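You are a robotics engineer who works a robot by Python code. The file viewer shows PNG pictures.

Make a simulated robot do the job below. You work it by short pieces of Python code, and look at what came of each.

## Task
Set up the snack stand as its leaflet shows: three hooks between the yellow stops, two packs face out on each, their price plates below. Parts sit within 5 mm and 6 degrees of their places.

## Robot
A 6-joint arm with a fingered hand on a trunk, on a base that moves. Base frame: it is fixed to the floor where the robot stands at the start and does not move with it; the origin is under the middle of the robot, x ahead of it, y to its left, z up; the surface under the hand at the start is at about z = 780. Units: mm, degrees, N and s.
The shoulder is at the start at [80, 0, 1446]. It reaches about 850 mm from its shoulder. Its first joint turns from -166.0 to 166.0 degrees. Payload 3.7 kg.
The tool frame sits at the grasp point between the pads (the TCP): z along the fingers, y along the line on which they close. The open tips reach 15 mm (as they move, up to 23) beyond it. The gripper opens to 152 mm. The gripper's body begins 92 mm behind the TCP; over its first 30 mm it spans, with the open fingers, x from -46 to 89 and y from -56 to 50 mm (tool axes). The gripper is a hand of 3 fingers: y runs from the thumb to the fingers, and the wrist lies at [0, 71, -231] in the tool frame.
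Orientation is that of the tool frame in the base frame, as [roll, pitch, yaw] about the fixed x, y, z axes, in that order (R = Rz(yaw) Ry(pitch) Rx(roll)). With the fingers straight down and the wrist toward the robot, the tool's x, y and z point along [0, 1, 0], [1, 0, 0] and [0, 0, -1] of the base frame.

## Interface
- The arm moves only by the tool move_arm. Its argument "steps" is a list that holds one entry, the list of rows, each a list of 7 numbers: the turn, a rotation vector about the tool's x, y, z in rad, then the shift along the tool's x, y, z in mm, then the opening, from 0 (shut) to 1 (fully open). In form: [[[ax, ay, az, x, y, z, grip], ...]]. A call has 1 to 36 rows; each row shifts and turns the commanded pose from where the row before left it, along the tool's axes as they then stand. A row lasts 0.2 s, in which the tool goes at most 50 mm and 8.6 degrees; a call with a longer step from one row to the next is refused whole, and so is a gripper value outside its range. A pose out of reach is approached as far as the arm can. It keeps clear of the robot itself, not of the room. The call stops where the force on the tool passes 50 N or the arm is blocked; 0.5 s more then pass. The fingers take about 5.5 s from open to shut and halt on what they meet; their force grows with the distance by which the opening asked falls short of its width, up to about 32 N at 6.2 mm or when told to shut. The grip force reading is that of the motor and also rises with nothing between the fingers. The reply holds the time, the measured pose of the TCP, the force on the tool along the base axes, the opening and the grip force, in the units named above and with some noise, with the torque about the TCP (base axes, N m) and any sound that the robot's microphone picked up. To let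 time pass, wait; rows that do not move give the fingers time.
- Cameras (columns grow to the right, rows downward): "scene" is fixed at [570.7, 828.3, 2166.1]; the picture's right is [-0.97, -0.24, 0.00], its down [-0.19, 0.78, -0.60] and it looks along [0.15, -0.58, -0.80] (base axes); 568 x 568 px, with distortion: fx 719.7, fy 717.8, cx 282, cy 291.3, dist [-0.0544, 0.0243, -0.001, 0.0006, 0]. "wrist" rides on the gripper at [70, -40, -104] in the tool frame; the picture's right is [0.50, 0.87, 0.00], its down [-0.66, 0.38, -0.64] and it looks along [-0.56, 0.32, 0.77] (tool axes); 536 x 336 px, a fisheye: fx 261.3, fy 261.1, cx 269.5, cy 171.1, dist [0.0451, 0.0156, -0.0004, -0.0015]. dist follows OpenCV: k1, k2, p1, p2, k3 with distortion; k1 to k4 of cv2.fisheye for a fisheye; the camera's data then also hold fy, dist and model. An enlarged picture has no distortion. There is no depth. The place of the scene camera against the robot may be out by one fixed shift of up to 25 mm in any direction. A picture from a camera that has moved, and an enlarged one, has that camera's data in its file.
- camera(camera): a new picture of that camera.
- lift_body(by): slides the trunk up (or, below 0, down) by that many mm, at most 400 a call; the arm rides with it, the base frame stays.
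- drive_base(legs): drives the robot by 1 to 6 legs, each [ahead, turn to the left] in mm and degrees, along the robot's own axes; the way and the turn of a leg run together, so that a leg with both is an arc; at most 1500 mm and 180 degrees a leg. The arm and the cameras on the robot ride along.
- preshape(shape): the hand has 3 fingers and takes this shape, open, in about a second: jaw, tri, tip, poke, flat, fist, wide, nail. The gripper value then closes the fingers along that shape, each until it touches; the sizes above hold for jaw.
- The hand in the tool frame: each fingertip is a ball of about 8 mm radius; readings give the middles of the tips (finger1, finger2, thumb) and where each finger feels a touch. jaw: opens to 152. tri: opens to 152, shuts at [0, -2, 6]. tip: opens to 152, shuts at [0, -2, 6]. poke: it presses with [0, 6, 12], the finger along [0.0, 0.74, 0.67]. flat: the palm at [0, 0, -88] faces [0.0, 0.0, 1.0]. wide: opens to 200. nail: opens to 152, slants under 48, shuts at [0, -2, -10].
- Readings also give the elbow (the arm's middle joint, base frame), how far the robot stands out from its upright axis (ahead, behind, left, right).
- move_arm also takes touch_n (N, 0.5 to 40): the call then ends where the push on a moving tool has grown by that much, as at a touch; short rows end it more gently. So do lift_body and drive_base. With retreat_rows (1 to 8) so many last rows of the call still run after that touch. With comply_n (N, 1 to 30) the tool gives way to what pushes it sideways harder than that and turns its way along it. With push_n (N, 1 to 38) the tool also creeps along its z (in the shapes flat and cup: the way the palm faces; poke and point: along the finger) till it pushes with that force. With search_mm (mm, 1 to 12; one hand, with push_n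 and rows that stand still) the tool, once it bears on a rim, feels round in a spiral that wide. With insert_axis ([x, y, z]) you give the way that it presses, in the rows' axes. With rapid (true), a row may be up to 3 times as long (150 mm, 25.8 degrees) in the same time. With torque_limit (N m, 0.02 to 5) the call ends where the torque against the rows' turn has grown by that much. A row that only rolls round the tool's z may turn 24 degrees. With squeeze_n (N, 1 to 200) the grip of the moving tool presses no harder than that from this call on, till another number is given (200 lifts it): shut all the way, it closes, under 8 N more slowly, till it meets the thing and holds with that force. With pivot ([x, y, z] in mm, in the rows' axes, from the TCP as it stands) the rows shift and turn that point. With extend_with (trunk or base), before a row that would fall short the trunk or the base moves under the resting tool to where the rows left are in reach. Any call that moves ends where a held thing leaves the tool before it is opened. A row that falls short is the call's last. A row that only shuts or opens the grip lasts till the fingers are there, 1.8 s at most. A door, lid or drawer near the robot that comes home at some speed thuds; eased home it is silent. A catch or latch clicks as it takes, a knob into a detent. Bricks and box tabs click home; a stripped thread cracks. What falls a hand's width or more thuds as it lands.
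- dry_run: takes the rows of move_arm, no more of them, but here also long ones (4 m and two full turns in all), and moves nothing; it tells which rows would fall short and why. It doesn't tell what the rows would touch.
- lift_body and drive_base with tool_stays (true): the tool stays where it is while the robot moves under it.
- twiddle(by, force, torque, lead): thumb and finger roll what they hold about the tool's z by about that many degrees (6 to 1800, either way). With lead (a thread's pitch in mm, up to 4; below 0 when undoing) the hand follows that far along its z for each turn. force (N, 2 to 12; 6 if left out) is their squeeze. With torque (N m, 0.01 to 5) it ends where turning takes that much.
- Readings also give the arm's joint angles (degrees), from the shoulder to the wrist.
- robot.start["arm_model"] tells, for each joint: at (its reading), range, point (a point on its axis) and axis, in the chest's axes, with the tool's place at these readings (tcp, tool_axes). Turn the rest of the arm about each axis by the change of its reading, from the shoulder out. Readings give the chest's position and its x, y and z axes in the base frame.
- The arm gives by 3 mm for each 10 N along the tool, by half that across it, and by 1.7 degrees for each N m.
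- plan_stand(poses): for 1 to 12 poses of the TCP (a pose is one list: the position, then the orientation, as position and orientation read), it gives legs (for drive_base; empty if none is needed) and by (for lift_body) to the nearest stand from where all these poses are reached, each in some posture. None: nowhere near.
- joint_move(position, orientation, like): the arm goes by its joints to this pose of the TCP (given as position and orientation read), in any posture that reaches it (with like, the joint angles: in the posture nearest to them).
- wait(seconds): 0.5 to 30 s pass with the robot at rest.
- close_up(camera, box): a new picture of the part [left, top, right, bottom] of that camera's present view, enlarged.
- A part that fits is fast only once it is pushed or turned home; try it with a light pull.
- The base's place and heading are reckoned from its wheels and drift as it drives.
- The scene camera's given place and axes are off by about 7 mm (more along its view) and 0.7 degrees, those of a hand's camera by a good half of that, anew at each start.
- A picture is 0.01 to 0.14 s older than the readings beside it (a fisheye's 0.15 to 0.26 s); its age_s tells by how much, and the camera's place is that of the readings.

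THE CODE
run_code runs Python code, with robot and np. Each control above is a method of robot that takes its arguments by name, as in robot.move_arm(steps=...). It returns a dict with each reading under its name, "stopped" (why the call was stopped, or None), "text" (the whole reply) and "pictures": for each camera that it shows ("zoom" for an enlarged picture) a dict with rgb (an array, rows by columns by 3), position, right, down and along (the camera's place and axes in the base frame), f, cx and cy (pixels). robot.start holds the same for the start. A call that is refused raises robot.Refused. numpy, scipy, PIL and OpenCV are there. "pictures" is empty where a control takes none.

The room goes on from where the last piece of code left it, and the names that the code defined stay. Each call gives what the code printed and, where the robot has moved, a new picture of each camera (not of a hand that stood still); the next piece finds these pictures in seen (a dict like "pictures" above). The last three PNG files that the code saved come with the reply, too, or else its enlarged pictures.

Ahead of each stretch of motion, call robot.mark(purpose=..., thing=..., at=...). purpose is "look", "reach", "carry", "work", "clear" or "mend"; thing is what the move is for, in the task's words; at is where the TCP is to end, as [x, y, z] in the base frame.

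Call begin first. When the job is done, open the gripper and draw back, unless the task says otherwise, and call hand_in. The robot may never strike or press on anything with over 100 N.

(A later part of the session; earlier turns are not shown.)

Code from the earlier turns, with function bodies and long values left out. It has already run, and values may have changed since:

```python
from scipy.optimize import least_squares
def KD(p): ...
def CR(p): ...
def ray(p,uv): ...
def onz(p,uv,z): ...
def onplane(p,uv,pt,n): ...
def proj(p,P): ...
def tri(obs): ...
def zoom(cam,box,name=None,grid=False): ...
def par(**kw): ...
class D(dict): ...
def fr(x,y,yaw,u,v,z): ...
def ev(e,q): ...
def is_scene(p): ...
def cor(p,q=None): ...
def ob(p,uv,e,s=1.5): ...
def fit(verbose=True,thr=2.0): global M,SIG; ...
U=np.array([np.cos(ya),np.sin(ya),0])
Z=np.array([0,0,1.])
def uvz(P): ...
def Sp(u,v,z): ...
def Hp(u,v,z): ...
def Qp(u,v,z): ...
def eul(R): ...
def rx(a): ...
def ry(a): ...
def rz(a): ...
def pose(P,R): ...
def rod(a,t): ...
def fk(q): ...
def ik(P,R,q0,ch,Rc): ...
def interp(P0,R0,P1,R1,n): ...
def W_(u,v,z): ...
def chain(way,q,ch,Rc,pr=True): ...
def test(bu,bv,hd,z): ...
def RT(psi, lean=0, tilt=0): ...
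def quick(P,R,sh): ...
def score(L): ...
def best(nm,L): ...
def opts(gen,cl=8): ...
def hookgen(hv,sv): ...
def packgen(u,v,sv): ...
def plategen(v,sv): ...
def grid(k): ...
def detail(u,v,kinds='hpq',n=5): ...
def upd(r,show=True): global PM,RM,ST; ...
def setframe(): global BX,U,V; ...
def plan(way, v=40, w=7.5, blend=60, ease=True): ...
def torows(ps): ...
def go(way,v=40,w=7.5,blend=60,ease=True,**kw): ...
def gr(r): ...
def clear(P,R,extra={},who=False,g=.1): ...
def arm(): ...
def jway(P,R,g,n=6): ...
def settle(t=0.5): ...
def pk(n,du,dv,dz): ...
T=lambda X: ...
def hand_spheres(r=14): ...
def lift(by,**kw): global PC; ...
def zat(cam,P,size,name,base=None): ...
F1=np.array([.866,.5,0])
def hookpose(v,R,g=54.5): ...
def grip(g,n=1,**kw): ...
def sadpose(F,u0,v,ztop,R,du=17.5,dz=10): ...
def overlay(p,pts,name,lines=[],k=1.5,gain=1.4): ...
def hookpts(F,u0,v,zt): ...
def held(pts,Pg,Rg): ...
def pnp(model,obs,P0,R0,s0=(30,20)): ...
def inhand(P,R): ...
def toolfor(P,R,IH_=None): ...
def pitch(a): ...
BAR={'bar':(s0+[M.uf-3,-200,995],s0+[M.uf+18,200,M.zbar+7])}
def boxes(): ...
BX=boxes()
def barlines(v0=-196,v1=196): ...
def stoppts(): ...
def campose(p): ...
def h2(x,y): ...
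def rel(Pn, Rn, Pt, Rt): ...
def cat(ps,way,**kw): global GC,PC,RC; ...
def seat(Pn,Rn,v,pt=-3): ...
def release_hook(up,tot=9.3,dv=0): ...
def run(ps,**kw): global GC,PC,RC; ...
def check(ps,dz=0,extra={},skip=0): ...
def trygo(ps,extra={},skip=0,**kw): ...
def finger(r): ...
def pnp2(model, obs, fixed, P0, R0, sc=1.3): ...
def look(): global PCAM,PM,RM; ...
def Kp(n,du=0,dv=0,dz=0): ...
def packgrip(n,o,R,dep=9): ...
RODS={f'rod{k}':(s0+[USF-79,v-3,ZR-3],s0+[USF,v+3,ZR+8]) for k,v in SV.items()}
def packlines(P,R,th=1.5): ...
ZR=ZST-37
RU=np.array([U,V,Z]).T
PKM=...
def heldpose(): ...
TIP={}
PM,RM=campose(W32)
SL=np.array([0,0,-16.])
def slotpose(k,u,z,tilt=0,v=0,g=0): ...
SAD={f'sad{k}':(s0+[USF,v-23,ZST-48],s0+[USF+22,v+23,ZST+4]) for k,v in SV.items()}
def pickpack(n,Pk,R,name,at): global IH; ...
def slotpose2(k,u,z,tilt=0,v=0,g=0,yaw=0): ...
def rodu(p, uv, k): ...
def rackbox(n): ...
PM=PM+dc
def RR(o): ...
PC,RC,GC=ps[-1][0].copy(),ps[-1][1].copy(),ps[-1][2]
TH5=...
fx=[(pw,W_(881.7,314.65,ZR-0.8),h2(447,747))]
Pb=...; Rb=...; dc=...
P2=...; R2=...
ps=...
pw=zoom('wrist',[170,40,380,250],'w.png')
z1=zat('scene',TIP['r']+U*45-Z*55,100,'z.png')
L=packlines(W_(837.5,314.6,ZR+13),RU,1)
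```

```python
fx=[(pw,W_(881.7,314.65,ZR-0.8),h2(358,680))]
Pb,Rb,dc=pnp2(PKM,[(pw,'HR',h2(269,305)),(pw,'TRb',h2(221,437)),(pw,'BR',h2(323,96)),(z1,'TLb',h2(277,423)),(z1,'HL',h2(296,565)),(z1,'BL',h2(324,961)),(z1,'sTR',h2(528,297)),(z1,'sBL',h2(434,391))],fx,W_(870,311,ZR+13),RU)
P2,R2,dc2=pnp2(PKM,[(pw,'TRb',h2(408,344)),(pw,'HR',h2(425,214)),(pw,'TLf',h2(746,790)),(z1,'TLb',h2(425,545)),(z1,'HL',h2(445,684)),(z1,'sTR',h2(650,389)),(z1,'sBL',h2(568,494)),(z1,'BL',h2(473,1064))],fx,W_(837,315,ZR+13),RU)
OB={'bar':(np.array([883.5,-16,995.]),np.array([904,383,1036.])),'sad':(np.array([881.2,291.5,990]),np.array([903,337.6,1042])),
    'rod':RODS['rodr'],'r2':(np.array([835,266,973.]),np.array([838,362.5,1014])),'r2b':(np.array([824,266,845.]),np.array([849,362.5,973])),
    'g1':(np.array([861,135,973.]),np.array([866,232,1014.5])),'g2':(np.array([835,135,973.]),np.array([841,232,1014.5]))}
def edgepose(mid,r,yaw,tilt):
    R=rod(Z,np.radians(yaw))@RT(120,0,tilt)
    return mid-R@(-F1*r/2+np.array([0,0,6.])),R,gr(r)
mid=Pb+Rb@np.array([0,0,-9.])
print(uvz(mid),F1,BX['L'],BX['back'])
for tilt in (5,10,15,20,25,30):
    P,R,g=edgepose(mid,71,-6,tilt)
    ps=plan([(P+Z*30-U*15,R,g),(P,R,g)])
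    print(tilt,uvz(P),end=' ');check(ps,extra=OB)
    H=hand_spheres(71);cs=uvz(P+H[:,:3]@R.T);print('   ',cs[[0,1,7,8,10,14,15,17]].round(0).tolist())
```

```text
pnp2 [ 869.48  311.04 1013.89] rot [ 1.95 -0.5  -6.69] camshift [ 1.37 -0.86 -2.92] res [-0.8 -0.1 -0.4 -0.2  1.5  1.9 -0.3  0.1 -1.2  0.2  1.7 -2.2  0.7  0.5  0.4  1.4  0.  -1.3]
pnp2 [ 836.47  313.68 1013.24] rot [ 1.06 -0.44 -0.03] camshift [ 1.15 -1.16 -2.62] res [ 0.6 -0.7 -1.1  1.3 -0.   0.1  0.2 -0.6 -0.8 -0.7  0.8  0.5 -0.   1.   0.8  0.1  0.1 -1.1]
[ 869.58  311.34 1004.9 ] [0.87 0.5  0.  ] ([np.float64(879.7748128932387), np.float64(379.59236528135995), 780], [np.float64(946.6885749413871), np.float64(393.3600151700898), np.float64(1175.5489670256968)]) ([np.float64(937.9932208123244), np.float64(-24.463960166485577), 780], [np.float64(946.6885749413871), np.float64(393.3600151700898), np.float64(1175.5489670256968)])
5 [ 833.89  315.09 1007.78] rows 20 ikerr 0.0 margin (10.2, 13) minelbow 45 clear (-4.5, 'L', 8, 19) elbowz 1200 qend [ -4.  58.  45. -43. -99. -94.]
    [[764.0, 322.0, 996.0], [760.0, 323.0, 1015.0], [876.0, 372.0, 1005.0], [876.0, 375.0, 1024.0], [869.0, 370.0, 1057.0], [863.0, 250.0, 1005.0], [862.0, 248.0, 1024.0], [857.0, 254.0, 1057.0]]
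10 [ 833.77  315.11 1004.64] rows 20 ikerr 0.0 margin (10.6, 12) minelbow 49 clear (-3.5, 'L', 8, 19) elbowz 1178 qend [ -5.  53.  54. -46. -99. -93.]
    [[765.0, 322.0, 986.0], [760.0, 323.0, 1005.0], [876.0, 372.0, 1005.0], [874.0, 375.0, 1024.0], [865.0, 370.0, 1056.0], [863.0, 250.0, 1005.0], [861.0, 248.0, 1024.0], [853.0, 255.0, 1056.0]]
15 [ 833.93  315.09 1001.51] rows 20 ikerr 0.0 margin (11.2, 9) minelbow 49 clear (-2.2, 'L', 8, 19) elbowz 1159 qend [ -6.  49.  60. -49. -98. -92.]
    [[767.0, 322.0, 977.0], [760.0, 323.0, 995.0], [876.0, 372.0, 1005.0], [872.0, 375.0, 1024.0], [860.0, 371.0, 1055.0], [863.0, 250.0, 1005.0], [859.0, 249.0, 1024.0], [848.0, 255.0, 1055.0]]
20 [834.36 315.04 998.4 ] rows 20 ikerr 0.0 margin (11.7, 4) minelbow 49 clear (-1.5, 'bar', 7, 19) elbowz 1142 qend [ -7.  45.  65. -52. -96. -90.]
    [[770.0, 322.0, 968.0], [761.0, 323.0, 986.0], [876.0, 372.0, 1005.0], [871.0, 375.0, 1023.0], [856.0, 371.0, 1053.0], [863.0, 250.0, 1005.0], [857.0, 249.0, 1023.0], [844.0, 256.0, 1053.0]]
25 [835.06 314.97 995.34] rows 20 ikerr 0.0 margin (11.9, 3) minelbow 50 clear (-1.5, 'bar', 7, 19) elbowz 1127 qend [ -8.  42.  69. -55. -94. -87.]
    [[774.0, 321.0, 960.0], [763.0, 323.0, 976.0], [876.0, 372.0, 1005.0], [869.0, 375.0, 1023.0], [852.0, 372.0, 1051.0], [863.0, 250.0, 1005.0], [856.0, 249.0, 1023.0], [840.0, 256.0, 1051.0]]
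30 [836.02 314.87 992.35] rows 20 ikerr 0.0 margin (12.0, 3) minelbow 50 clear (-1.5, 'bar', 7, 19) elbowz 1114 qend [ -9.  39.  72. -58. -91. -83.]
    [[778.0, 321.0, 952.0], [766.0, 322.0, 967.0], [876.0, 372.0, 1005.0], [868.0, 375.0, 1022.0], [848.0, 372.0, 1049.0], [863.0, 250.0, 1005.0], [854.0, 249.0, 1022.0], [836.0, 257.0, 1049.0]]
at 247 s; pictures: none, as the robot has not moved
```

```python
def Lpose(L,r,yaw,tilt):
    R=rod(Z,np.radians(yaw))@RT(120,0,tilt)
    return W_(*L)-R@np.array([-.866*r,.5*r,6.]),R,gr(r)
OB['r1a']=(np.array([869,311,973.]),np.array([876.5,359,1015]));OB['r1b']=(np.array([862.5,263,973.]),np.array([870,311,1015]))
ps=plan([Lpose((857,371.5,1036),73,-5,18),Lpose((859,371.5,1006),73,-5,25)],v=9,w=4,blend=5)
robot.mark(purpose='mend',thing='first red pack (pushed too deep)',at=list(ps[-1][0]))
assert trygo(ps,extra=OB)
p0=look()
tips=[PM+RM@np.array(t) for t in (ST['fingertips'].values() if isinstance(ST.get('fingertips'),dict) else [])]
print([k for k in ST.keys()])
pw=zoom('wrist',[130,60,400,330],'w.png')
z1=zat('scene',TIP['r']+U*55-Z*10,100,'z.png')
```

```text
rows 24 ikerr 0.0 margin (11.3, 7) minelbow 49 clear (5.0, 'g2', 15, 23) elbowz 1113 qend [ -9.  39.  76. -55. -95. -90.]
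every row is in reach
stopped: None | t 252.3 uvz [820.23 311.66 996.2 ] F [-0.26 -0.66  0.7 ] T [ 0.01 -0.03  0.01] w 128.6 gf 0.1
  tips [[62.8, 35.4, 6.5], [-63.1, 37.4, 5.7], [-0.4, -73.2, 7.3]] q [-8.4, 38.8, 0.0, 75.6, -54.7, -95.3, -90.2] chest [222.5, 0.4, 1357.9] {"joints allow a turn about the tool's z of": [40.0, -70.0]}
  err [2.22 0.03 0.19] [0.06 0.34 0.1 ]
stopped: None | t 252.8 uvz [819.92 311.85 995.9 ] F [-0.34  0.29 -0.1 ] T [ 0.02  0.01 -0.02] w 128.6 gf 0.0
  tips [[62.8, 35.4, 6.5], [-63.1, 37.4, 5.7], [-0.4, -73.2, 7.3]] q [-8.4, 38.8, 0.0, 75.7, -54.7, -95.3, -90.2] chest [222.4, 0.4, 1357.9] {'mean force': [-0.04, -0.54, -0.07]}
  cam-read [ 0.73 -1.93  1.26] off(cam) [ 2.64 -1.7   1.15] off(read) [ 1.91  0.23 -0.11] [0.07 0.39 0.03]
['stopped', 'text', 'time_s', 'position', 'orientation', 'force', 'mean force', 'wrist_torque', 'grip_width', 'grasp_force', 'shape', 'fingertips', 'joint angles', 'elbow', 'trunk travel left (down, up)', 'robot x, y, heading', 'stands out', 'chest position', 'chest axes', 'pictures']
at 253 s; pictures: scene, wrist, w.png, z.png
```

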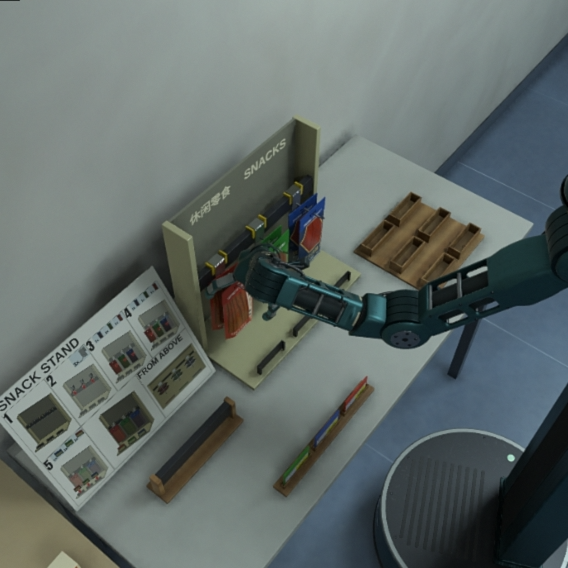

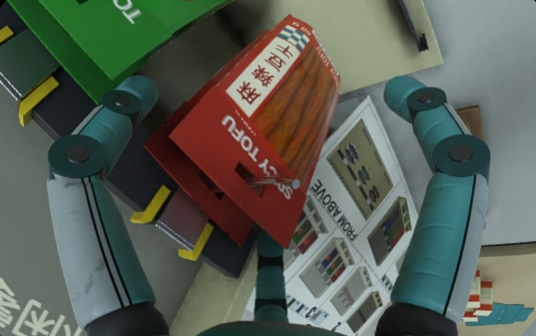

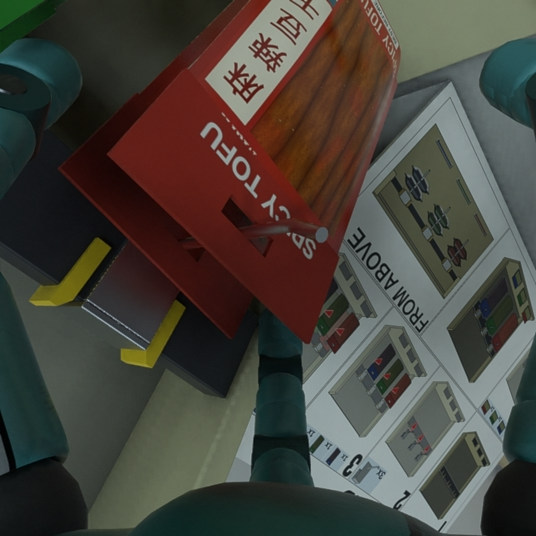

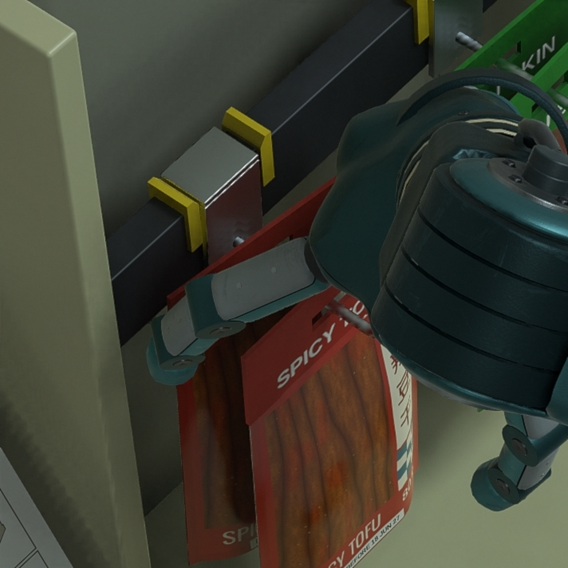

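```python
print(ST['fingertips'])
def tipsw():
    t=ST['fingertips'];t=list(t.values()) if isinstance(t,dict) else t
    return [PM+RM@np.array(x,float) for x in t]
T=tipsw();print(uvz(np.array(T)))
def circ(p,C,r=8.5):
    o=np.array(cor(p)['position']);d=(C-o)/np.linalg.norm(C-o);a=np.cross(d,Z);a/=np.linalg.norm(a);b=np.cross(d,a)
    return [C+r*(a*np.cos(t)+b*np.sin(t)) for t in np.linspace(0,2*np.pi,40)]
pw=zoom('wrist',[110,60,330,280],'w.png')
overlay(pw,[TIP['r']],'w2.png',[circ(pw,t) for t in T[1:]]+packlines(Pb,Rb,1),k=2,gain=2.2)
overlay(z1,[],'z2.png',[circ(z1,t) for t in T]+packlines(Pb,Rb,1),k=2,gain=2)
```

```text
[[62.8, 35.4, 6.5], [-63.1, 37.4, 5.7], [-0.4, -73.2, 7.3]]
[[ 758.    314.65  961.23]
 [ 861.11  370.58 1006.99]
 [ 851.68  243.79 1005.87]]
at 253 s; pictures: w.png, w2.png, z2.png
```

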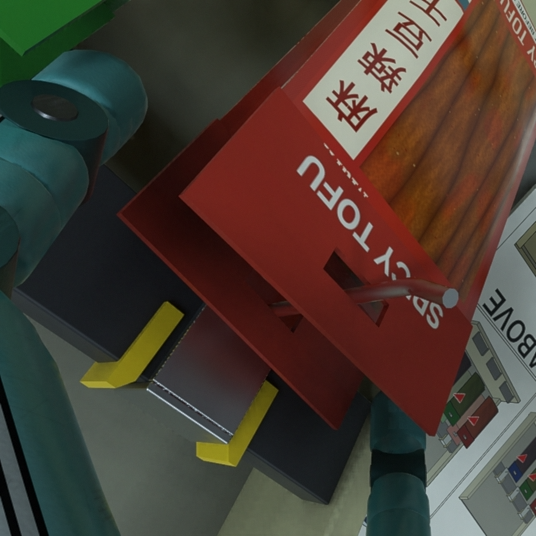

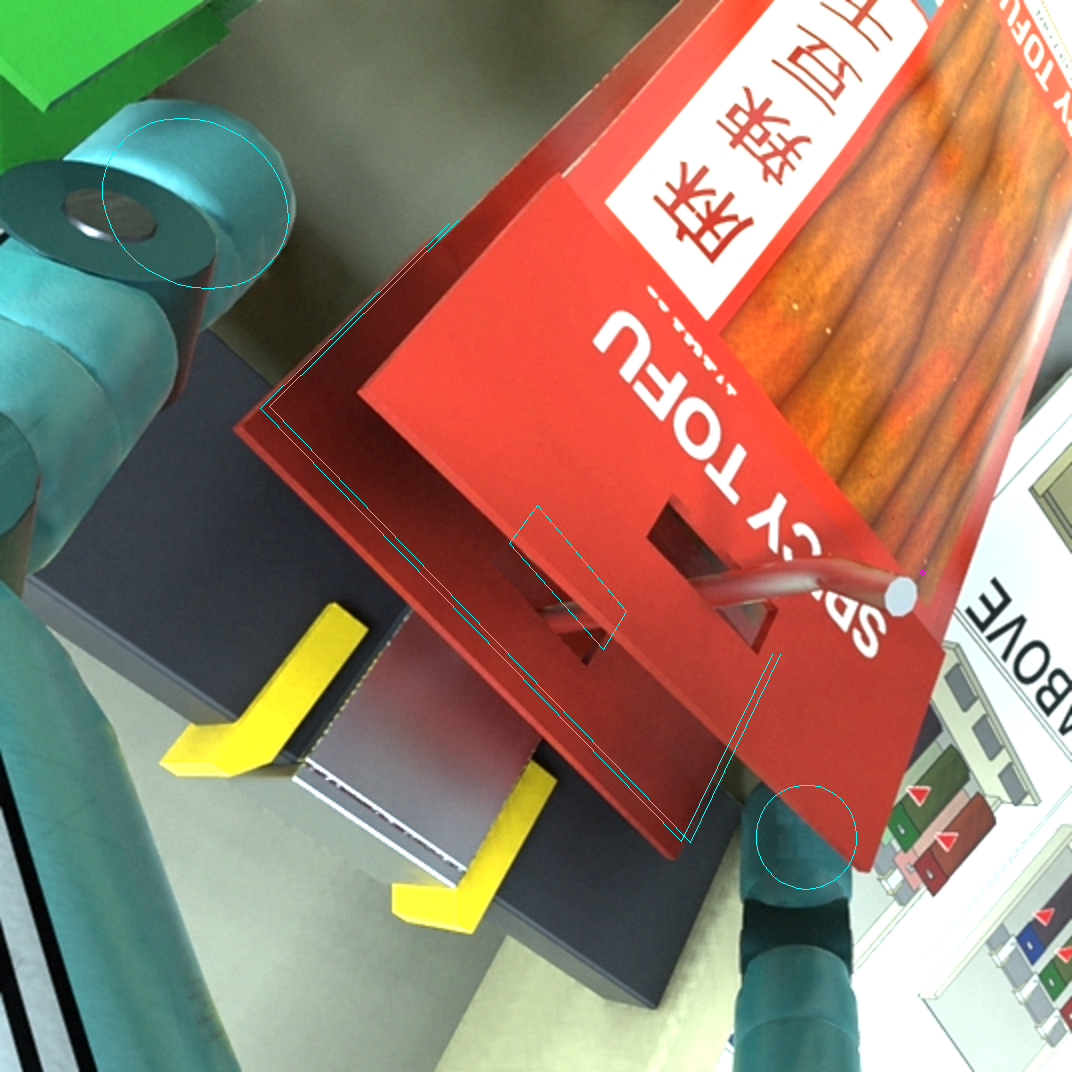

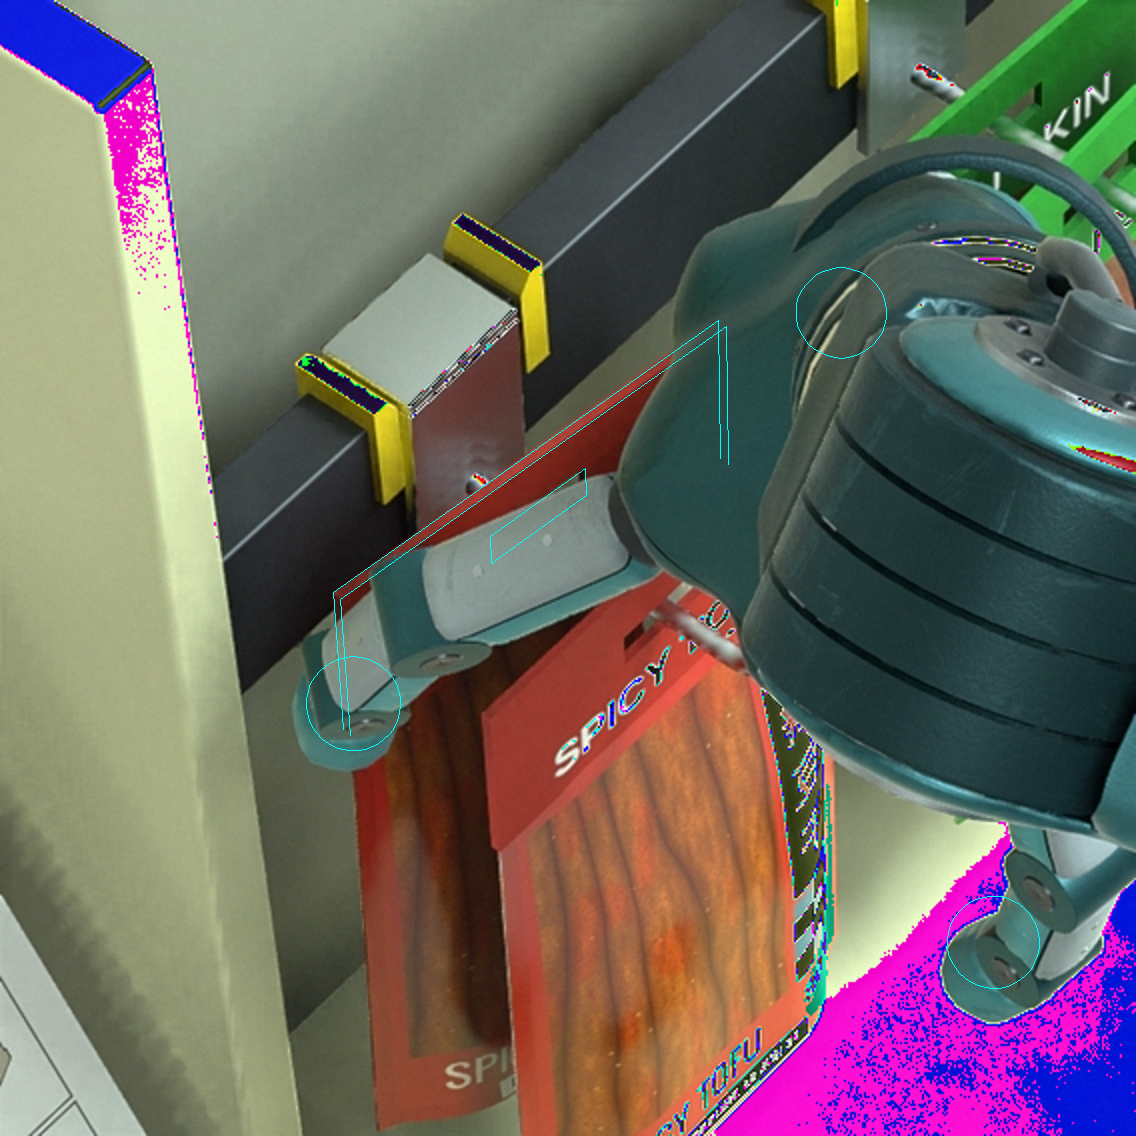

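```python
c=cor(pw)
FX=[(TIP['r'],h2(901,595)),(Pb+Rb@np.array(PKM['TRb'],float),h2(233,430)),(Pb+Rb@np.array(PKM['TLf'],float),h2(678,861)),(P2+R2@np.array(PKM['TRb'],float),h2(357,392)),(P2+R2@np.array(PKM['TLf'],float),h2(870,872)),(P2+R2@np.array(PKM['HR'],float),h2(562,175))]
s=least_squares(lambda d:np.concatenate([proj(c,X-d)-np.array(uv) for X,uv in FX]+[d/2]),np.zeros(3));dc=s.x;print(uvz(dc),s.fun.round(1))
Lnow=uvz(T[1]+dc);print(Lnow)
LO=np.array([859,371.5,1006])-Lnow
def Lp(L,r,yaw,tilt=25): return Lpose(np.array(L)+LO,r,yaw,tilt)
ps=[Lp(*a) for a in [((863,371.3,1004.5),72,-5),((866.5,371.3,1005),70.8,-5.2),((870,371.2,1005),69.6,-5.4),((872.3,371,1005),68.4,-5.5),((872.8,370.8,1005),67,-5.5),((872.8,370.6,1005),65.6,-5.5),((872.4,370,1005),64.2,-5.5)]]
check(ps,extra={k:OB[k] for k in ('bar','sad','r2','r2b','g1','g2','rod')})
r=run(ps,touch_n=3,squeeze_n=5)
p0=look();T=tipsw();print(uvz(np.array(T)+dc))
pw=zoom('wrist',[110,60,330,280],'w.png')
z1=zat('scene',TIP['r']+U*55-Z*10,100,'z.png')
overlay(pw,[TIP['r']-dc],'w2.png',packlines(Pb-dc,Rb,1),k=2,gain=2.2)
overlay(z1,[],'z2.png',packlines(Pb,Rb,1),k=2,gain=1.9)
```

```text
[-1.68  0.24 -3.37] [-0.7  0.7  0.3 -0.6 -1.7 -0.6  1.4 -0.8 -0.3  2.   0.5 -0.6 -0.7  0.4 -1.7]
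[ 859.43  370.83 1003.63]
rows 7 ikerr 0.0 margin (20.1, 0) minelbow 69 clear (2.0, 'L', 7, 4) elbowz 1117 qend [ -8.  42.  69. -55. -94. -87.]
stopped: None | t 254.7 uvz [ 835.13  317.75 1001.9 ] F [ 0.58 -0.08  0.1 ] T [-0.01 -0.01  0.02] w 103.5 gf 0.0
  tips [[49.8, 28.6, 6.6], [-50.5, 28.6, 5.0], [-0.6, -61.5, 5.5]] q [-8.1, 42.5, 0.0, 69.5, -54.6, -94.0, -87.9] chest [222.4, 0.5, 1357.9] {"joints allow a turn about the tool's z of": [50.0, -80.0]}
  err [-0.03 -0.61  2.66] [-0.02  0.29  0.06]
stopped: None | t 255.4 uvz [ 835.13  317.75 1001.9 ] F [ 0.46  0.2  -0.5 ] T [-0.04 -0.01 -0.01] w 109.4 gf 0.0
  tips [[56.7, 32.5, 7.0], [-55.3, 31.5, 8.0], [0.3, -64.2, 5.8]] q [-8.1, 42.4, 0.0, 69.5, -54.6, -94.0, -88.0] chest [222.3, 0.5, 1357.9] {'mean force': [-0.04, 0.21, 0.21]}
  cam-read [ 0.7  -1.35  0.61] off(cam) [ 0.67 -1.96  3.27] off(read) [-0.03 -0.61  2.66] [ 0.15  0.27 -0.01]
[[ 777.95  321.93  965.46]
 [ 871.81  368.18 1005.43]
 [ 859.99  258.13 1007.07]]
at 255 s; pictures: scene, wrist, z.png, w2.png, z2.png
```

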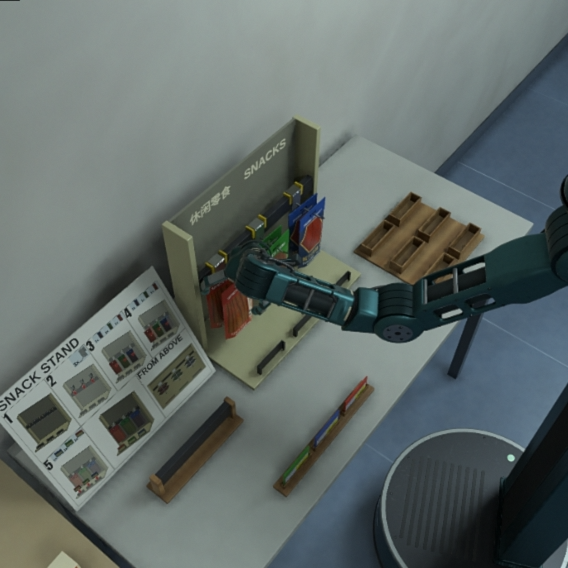

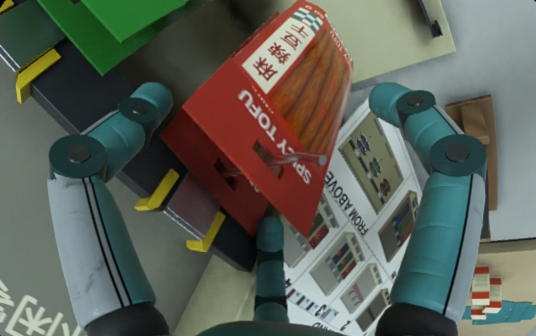

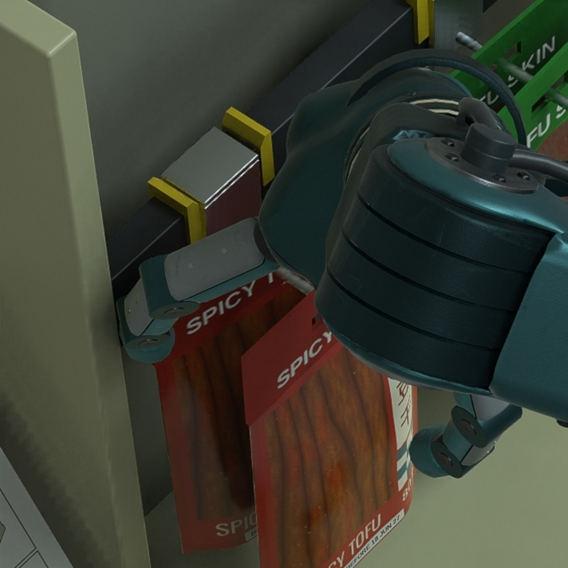

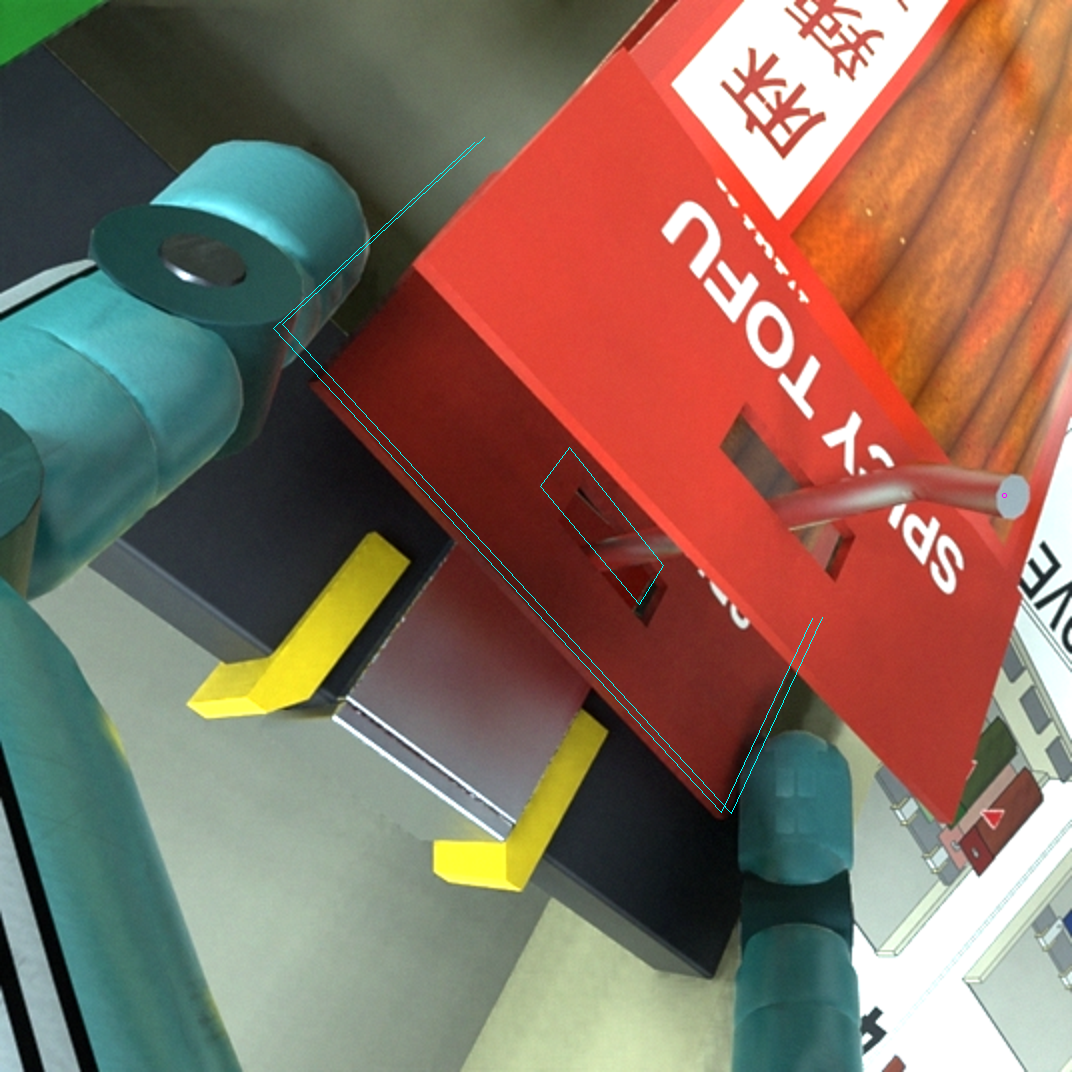

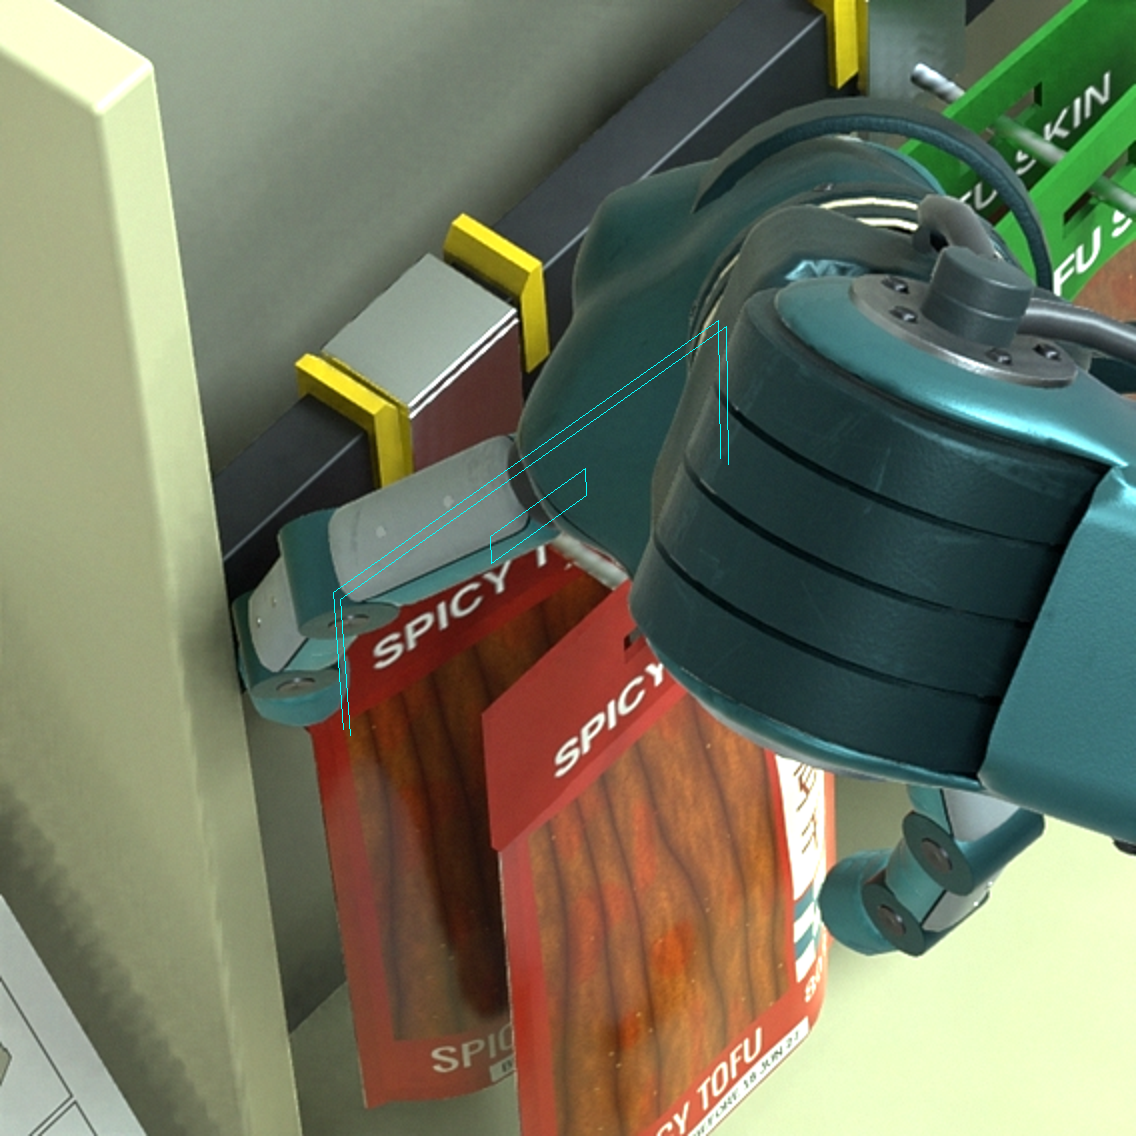

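```python
c=cor(pw)
FX=[(TIP['r'],h2(1013,497)),(P2+R2@np.array(PKM['TRb'],float),h2(413,265)),(P2+R2@np.array(PKM['TLf'],float),h2(953,823)),(P2+R2@np.array(PKM['HR'],float),h2(624,47)),(P2+R2@np.array(PKM['sTR'],float),h2(721,445))]
s=least_squares(lambda d:np.concatenate([proj(c,X-d)-np.array(uv) for X,uv in FX]+[d/3]),np.zeros(3));dc=s.x;print(uvz(dc),s.fun.round(1))
print(uvz(np.array(T)+dc))
Pb,Rb,dc_=pnp2(PKM,[(pw,'TRb',h2(309,383)),(pw,'TLf',h2(723,821)),(pw,'HR',h2(501,171)),(pw,'sTL',h2(645,626)),(pw,'sBL',h2(667,588)),(pw,'sBR',h2(581,486)),(z1,'HL',h2(318,731),),(z1,'BL',h2(366,1110))],[(pw,X,uv) for X,uv in FX],Pb,Rb,sc=3)
print(uvz(Pb+Rb@np.array([0,48,-9])),uvz(Pb+Rb@np.array([0,-48,-9])))
# wall corner and bar face as seen from the wrist
L=[[W_(879.8,379.6,z)-dc for z in (950,1100)],[W_(884.4,379.6,z)-dc for z in (995.6,1035.2)]+[W_(884.4,240,1035.2)-dc],[W_(884.4,379.6,995.6)-dc,W_(884.4,240,995.6)-dc],[W_(879.8,393.4,z)-dc for z in (950,1100)]]
overlay(pw,[],'w2.png',L+packlines(Pb-dc_,Rb,1)+[circ(pw,t) for t in T[1:]],k=2,gain=2.2)
overlay(z1,[],'z2.png',[[x+dc for x in l] for l in L]+[circ(z1,t+dc) for t in T],k=2,gain=1.7)
```

```text
[-0.47  0.67 -4.04] [-0.8 -0.7  0.6 -1.5 -0.3  1.5  1.5  0.3 -0.9  1.  -0.1  0.3 -1.3]
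[[ 779.17  322.36  964.79]
 [ 873.02  368.61 1004.76]
 [ 861.21  258.56 1006.4 ]]
pnp2 [ 872.53  316.6  1014.58] rot [ -0.5   -0.39 -11.57] camshift [-0.78  0.51 -3.8 ] res [-1.9 -1.   0.9  1.2  1.   0.3  0.1  2.2  0.3  0.3  0.9 -3.4 -3.5  0.9  1.3 -1.2 -1.5 -0.8  1.2 -1.  -0.7  1.   1.5  1.1 -1.   1. ]
[ 882.21  363.54 1005.2 ] [ 862.95  269.5  1005.96]
at 255 s; pictures: w2.png, z2.png
```

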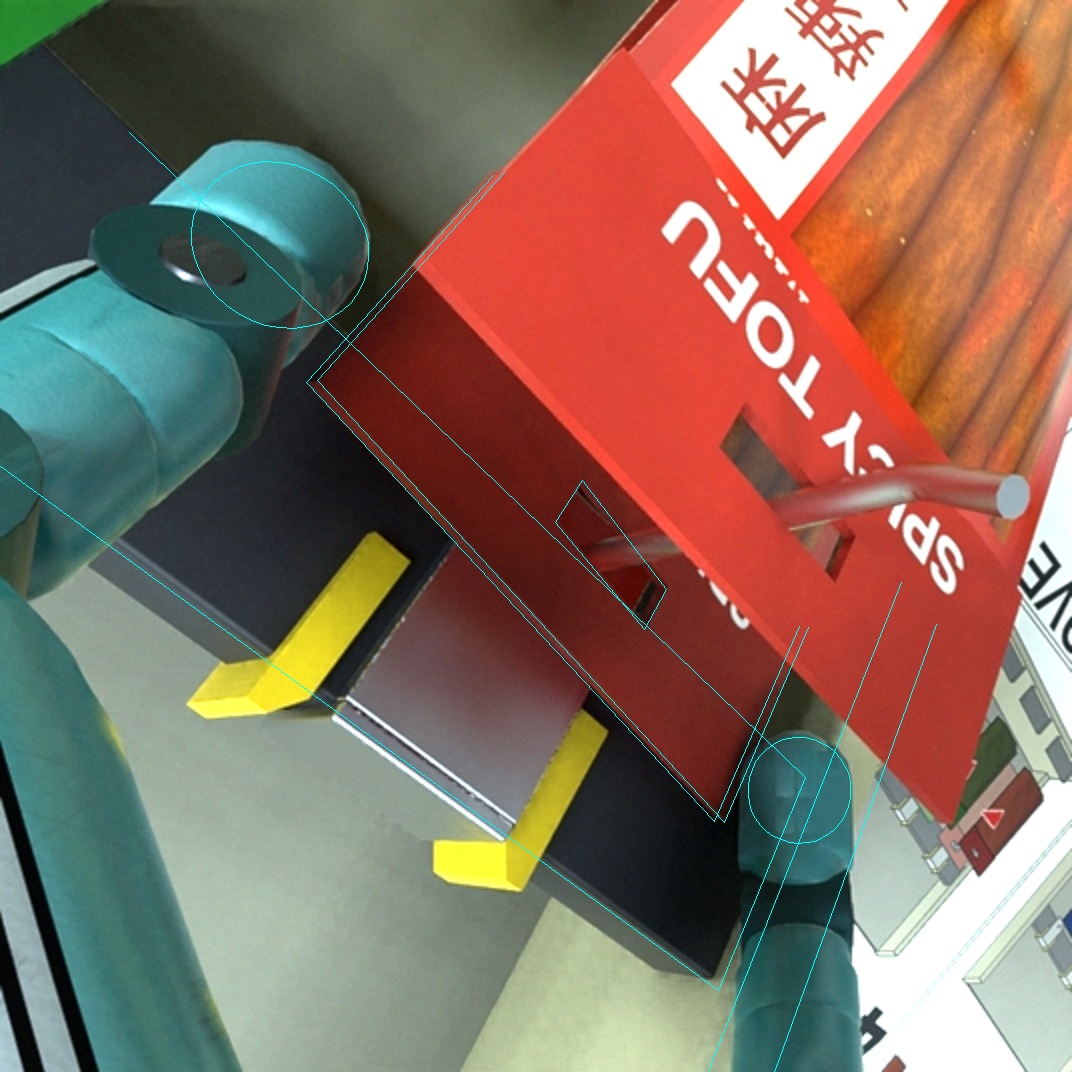

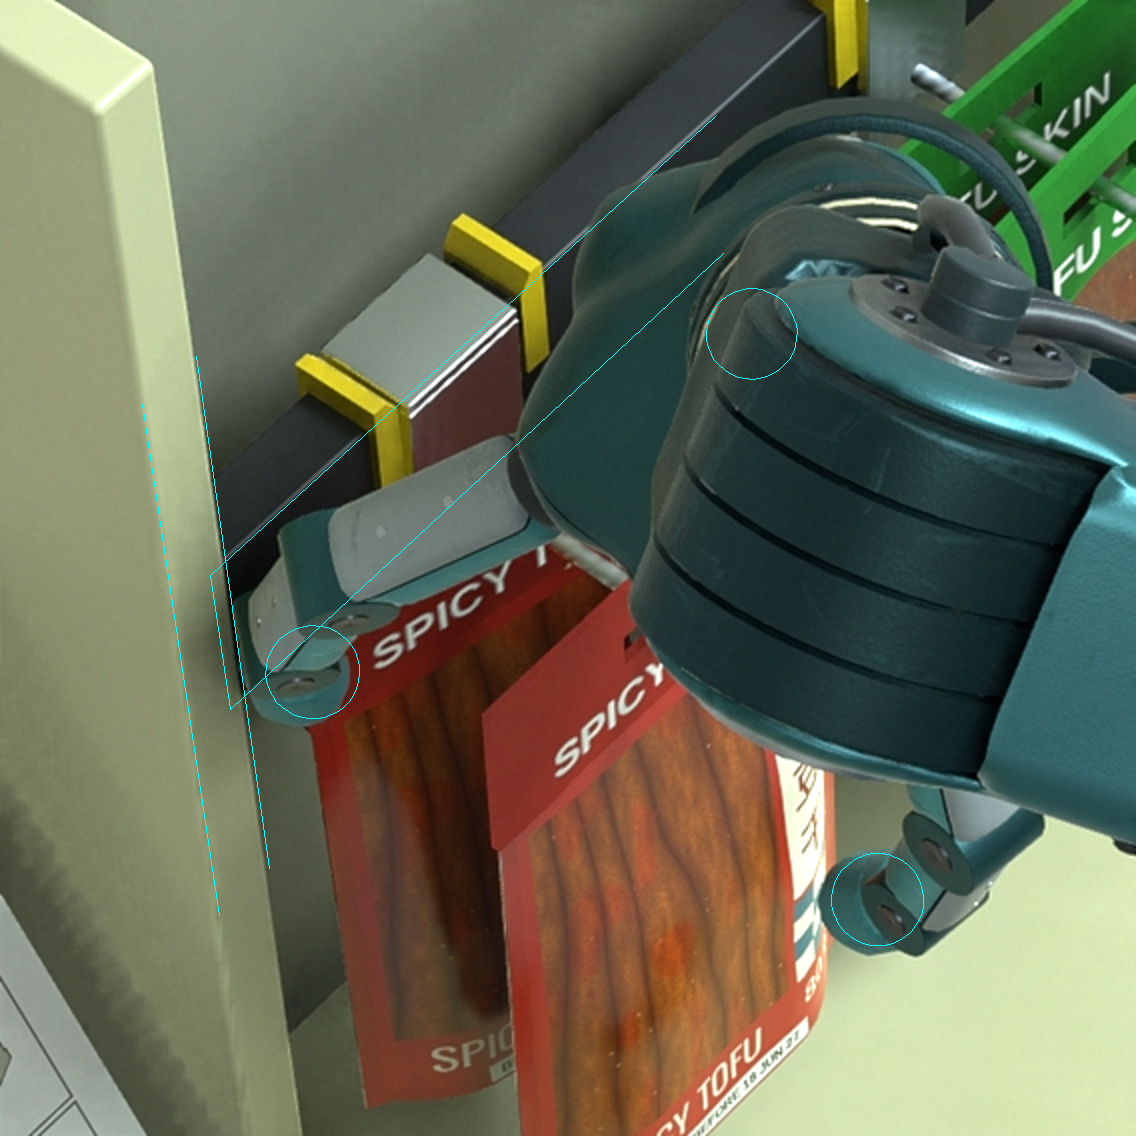

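```python
def Tpose(Tp,r,yaw,tilt=25,g=None):
    R=rod(Z,np.radians(yaw))@RT(120,0,tilt)
    return W_(*(np.array(Tp)+TO))-R@np.array([0,-r,6.]),R,(GC if g is None else g)
TO=uvz(PC+RC@np.array([0,-64.2,6]))-uvz(T[2]+dc);print(TO)
ps=plan([Tpose((866,257,1008.5),64.2,-1),Tpose((874.3,257.5,1010),64.2,3.5),Tpose((874.3,271.5,1010),64.2,3.5),Tpose((860,271.5,1009.5),64.2,1)],v=4,w=2.5,blend=3)
print([clear(P-W_(*TO),R,{k:OB[k] for k in ('bar','sad','r2','r2b','g1','g2','rod')},True,g) for P,R,g in ps])
robot.mark(purpose='mend',thing='first red pack (pushed too deep)',at=list(ps[-1][0]))
r=run(ps,touch_n=3)
def redlook(L=[]):
    global p0,T,pw,z1
    p0=look();T=tipsw();print(uvz(np.array(T)+dc))
    pw=zoom('wrist',[110,60,330,280],'w.png')
    z1=zat('scene',TIP['r']+U*55-Z*25,100,'z.png')
    overlay(pw,[TIP['r']-dc],'w2.png',packlines(P2-dc,R2,1),k=2,gain=2.2)
    overlay(z1,[],'z2.png',packlines(P2,R2,1),k=2,gain=1.7)
redlook()
```

```text
[0.11 1.43 0.98]
[(3.3, 'bar', 7), (4.7, 'bar', 7), (6.2, 'bar', 7), (3.7, 'bar', 14), (0.2, 'bar', 14), (0.2, 'bar', 14), (0.2, 'bar', 14), (1.3, 'bar', 14), (5.5, 'bar', 14), (9.7, 'L', 7), (11.2, 'r2', 15), (10.0, 'r2', 15)]
stopped: stopped in row 1: the held thing left the tool; the commanded pose is now the measured one | t 255.9 uvz [ 835.34  316.76 1002.2 ] F [ 0.22 -0.01  0.3 ] T [ 0.01 -0.03  0.02] w 109.4 gf 0.1
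  tips [[56.7, 32.5, 7.0], [-55.3, 31.5, 8.0], [0.3, -64.2, 5.8]] q [-8.0, 42.3, 0.0, 69.8, -54.4, -93.6, -88.5] chest [222.4, 0.5, 1357.9] {"joints allow a turn about the tool's z of": [50.0, -70.0], 'stopped in row 1': 'the held thing left the tool; the commanded pose is now the measured one'}
  err [  7.83 -11.21  -0.15] [-0.01  0.42 -5.9 ]
time_s: 255.9
position: [892.5, -39.7, 1002.2]
orientation: [-167.1, 21.1, -175.8]
force: [0.2, -0.1, 0.3]
wrist_torque: [0.0, -0.03, 0.02]
grip_width: 109.4
grasp_force: 0.1
shape: jaw
fingertips: [[56.7, 32.5, 7.0], [-55.3, 31.5, 8.0], [0.3, -64.2, 5.8]]
joint angles: [-8.0, 42.3, 0.0, 69.8, -54.4, -93.6, -88.5]
elbow: [554.7, 39.0, 1129.2]
joints allow a turn about the tool's z of: [50.0, -70.0]
trunk travel left (down, up): [-719.0, 121.0]
robot x, y, heading: [219.4, 1.1, 0.5]
stands out: [738.0, 268.0, 304.0, 304.0]
chest position: [222.4, 0.5, 1357.9]
chest axes: [[1.0, 0.0043, -0.0001], [-0.0043, 1.0, -0.0001], [0.0001, 0.0001, 1.0]]
stopped in row 1: the held thing left the tool; the commanded pose is now the measured one
stopped: None | t 256.4 uvz [ 835.47  316.7  1002.2 ] F [0.18 0.08 0.3 ] T [0.04 0.02 0.01] w 109.4 gf 0.1
  tips [[56.7, 32.5, 7.0], [-54.0, 31.8, 6.1], [0.3, -64.2, 5.8]] q [-8.0, 42.3, 0.0, 69.8, -54.4, -93.6, -88.5] chest [222.4, 0.5, 1357.9] {'mean force': [-0.29, -0.11, -0.16]}
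  cam-read [ 1.38 -0.22 -0.96] off(cam) [ 1.51 -0.27 -0.96] off(read) [ 0.13 -0.05  0.  ] [-0.   -0.13 -0.04]
[[ 780.13  321.81  963.52]
 [ 871.56  368.87 1004.55]
 [ 862.82  258.92 1005.25]]
at 256 s; pictures: scene, wrist, z.png, w2.png, z2.png
```

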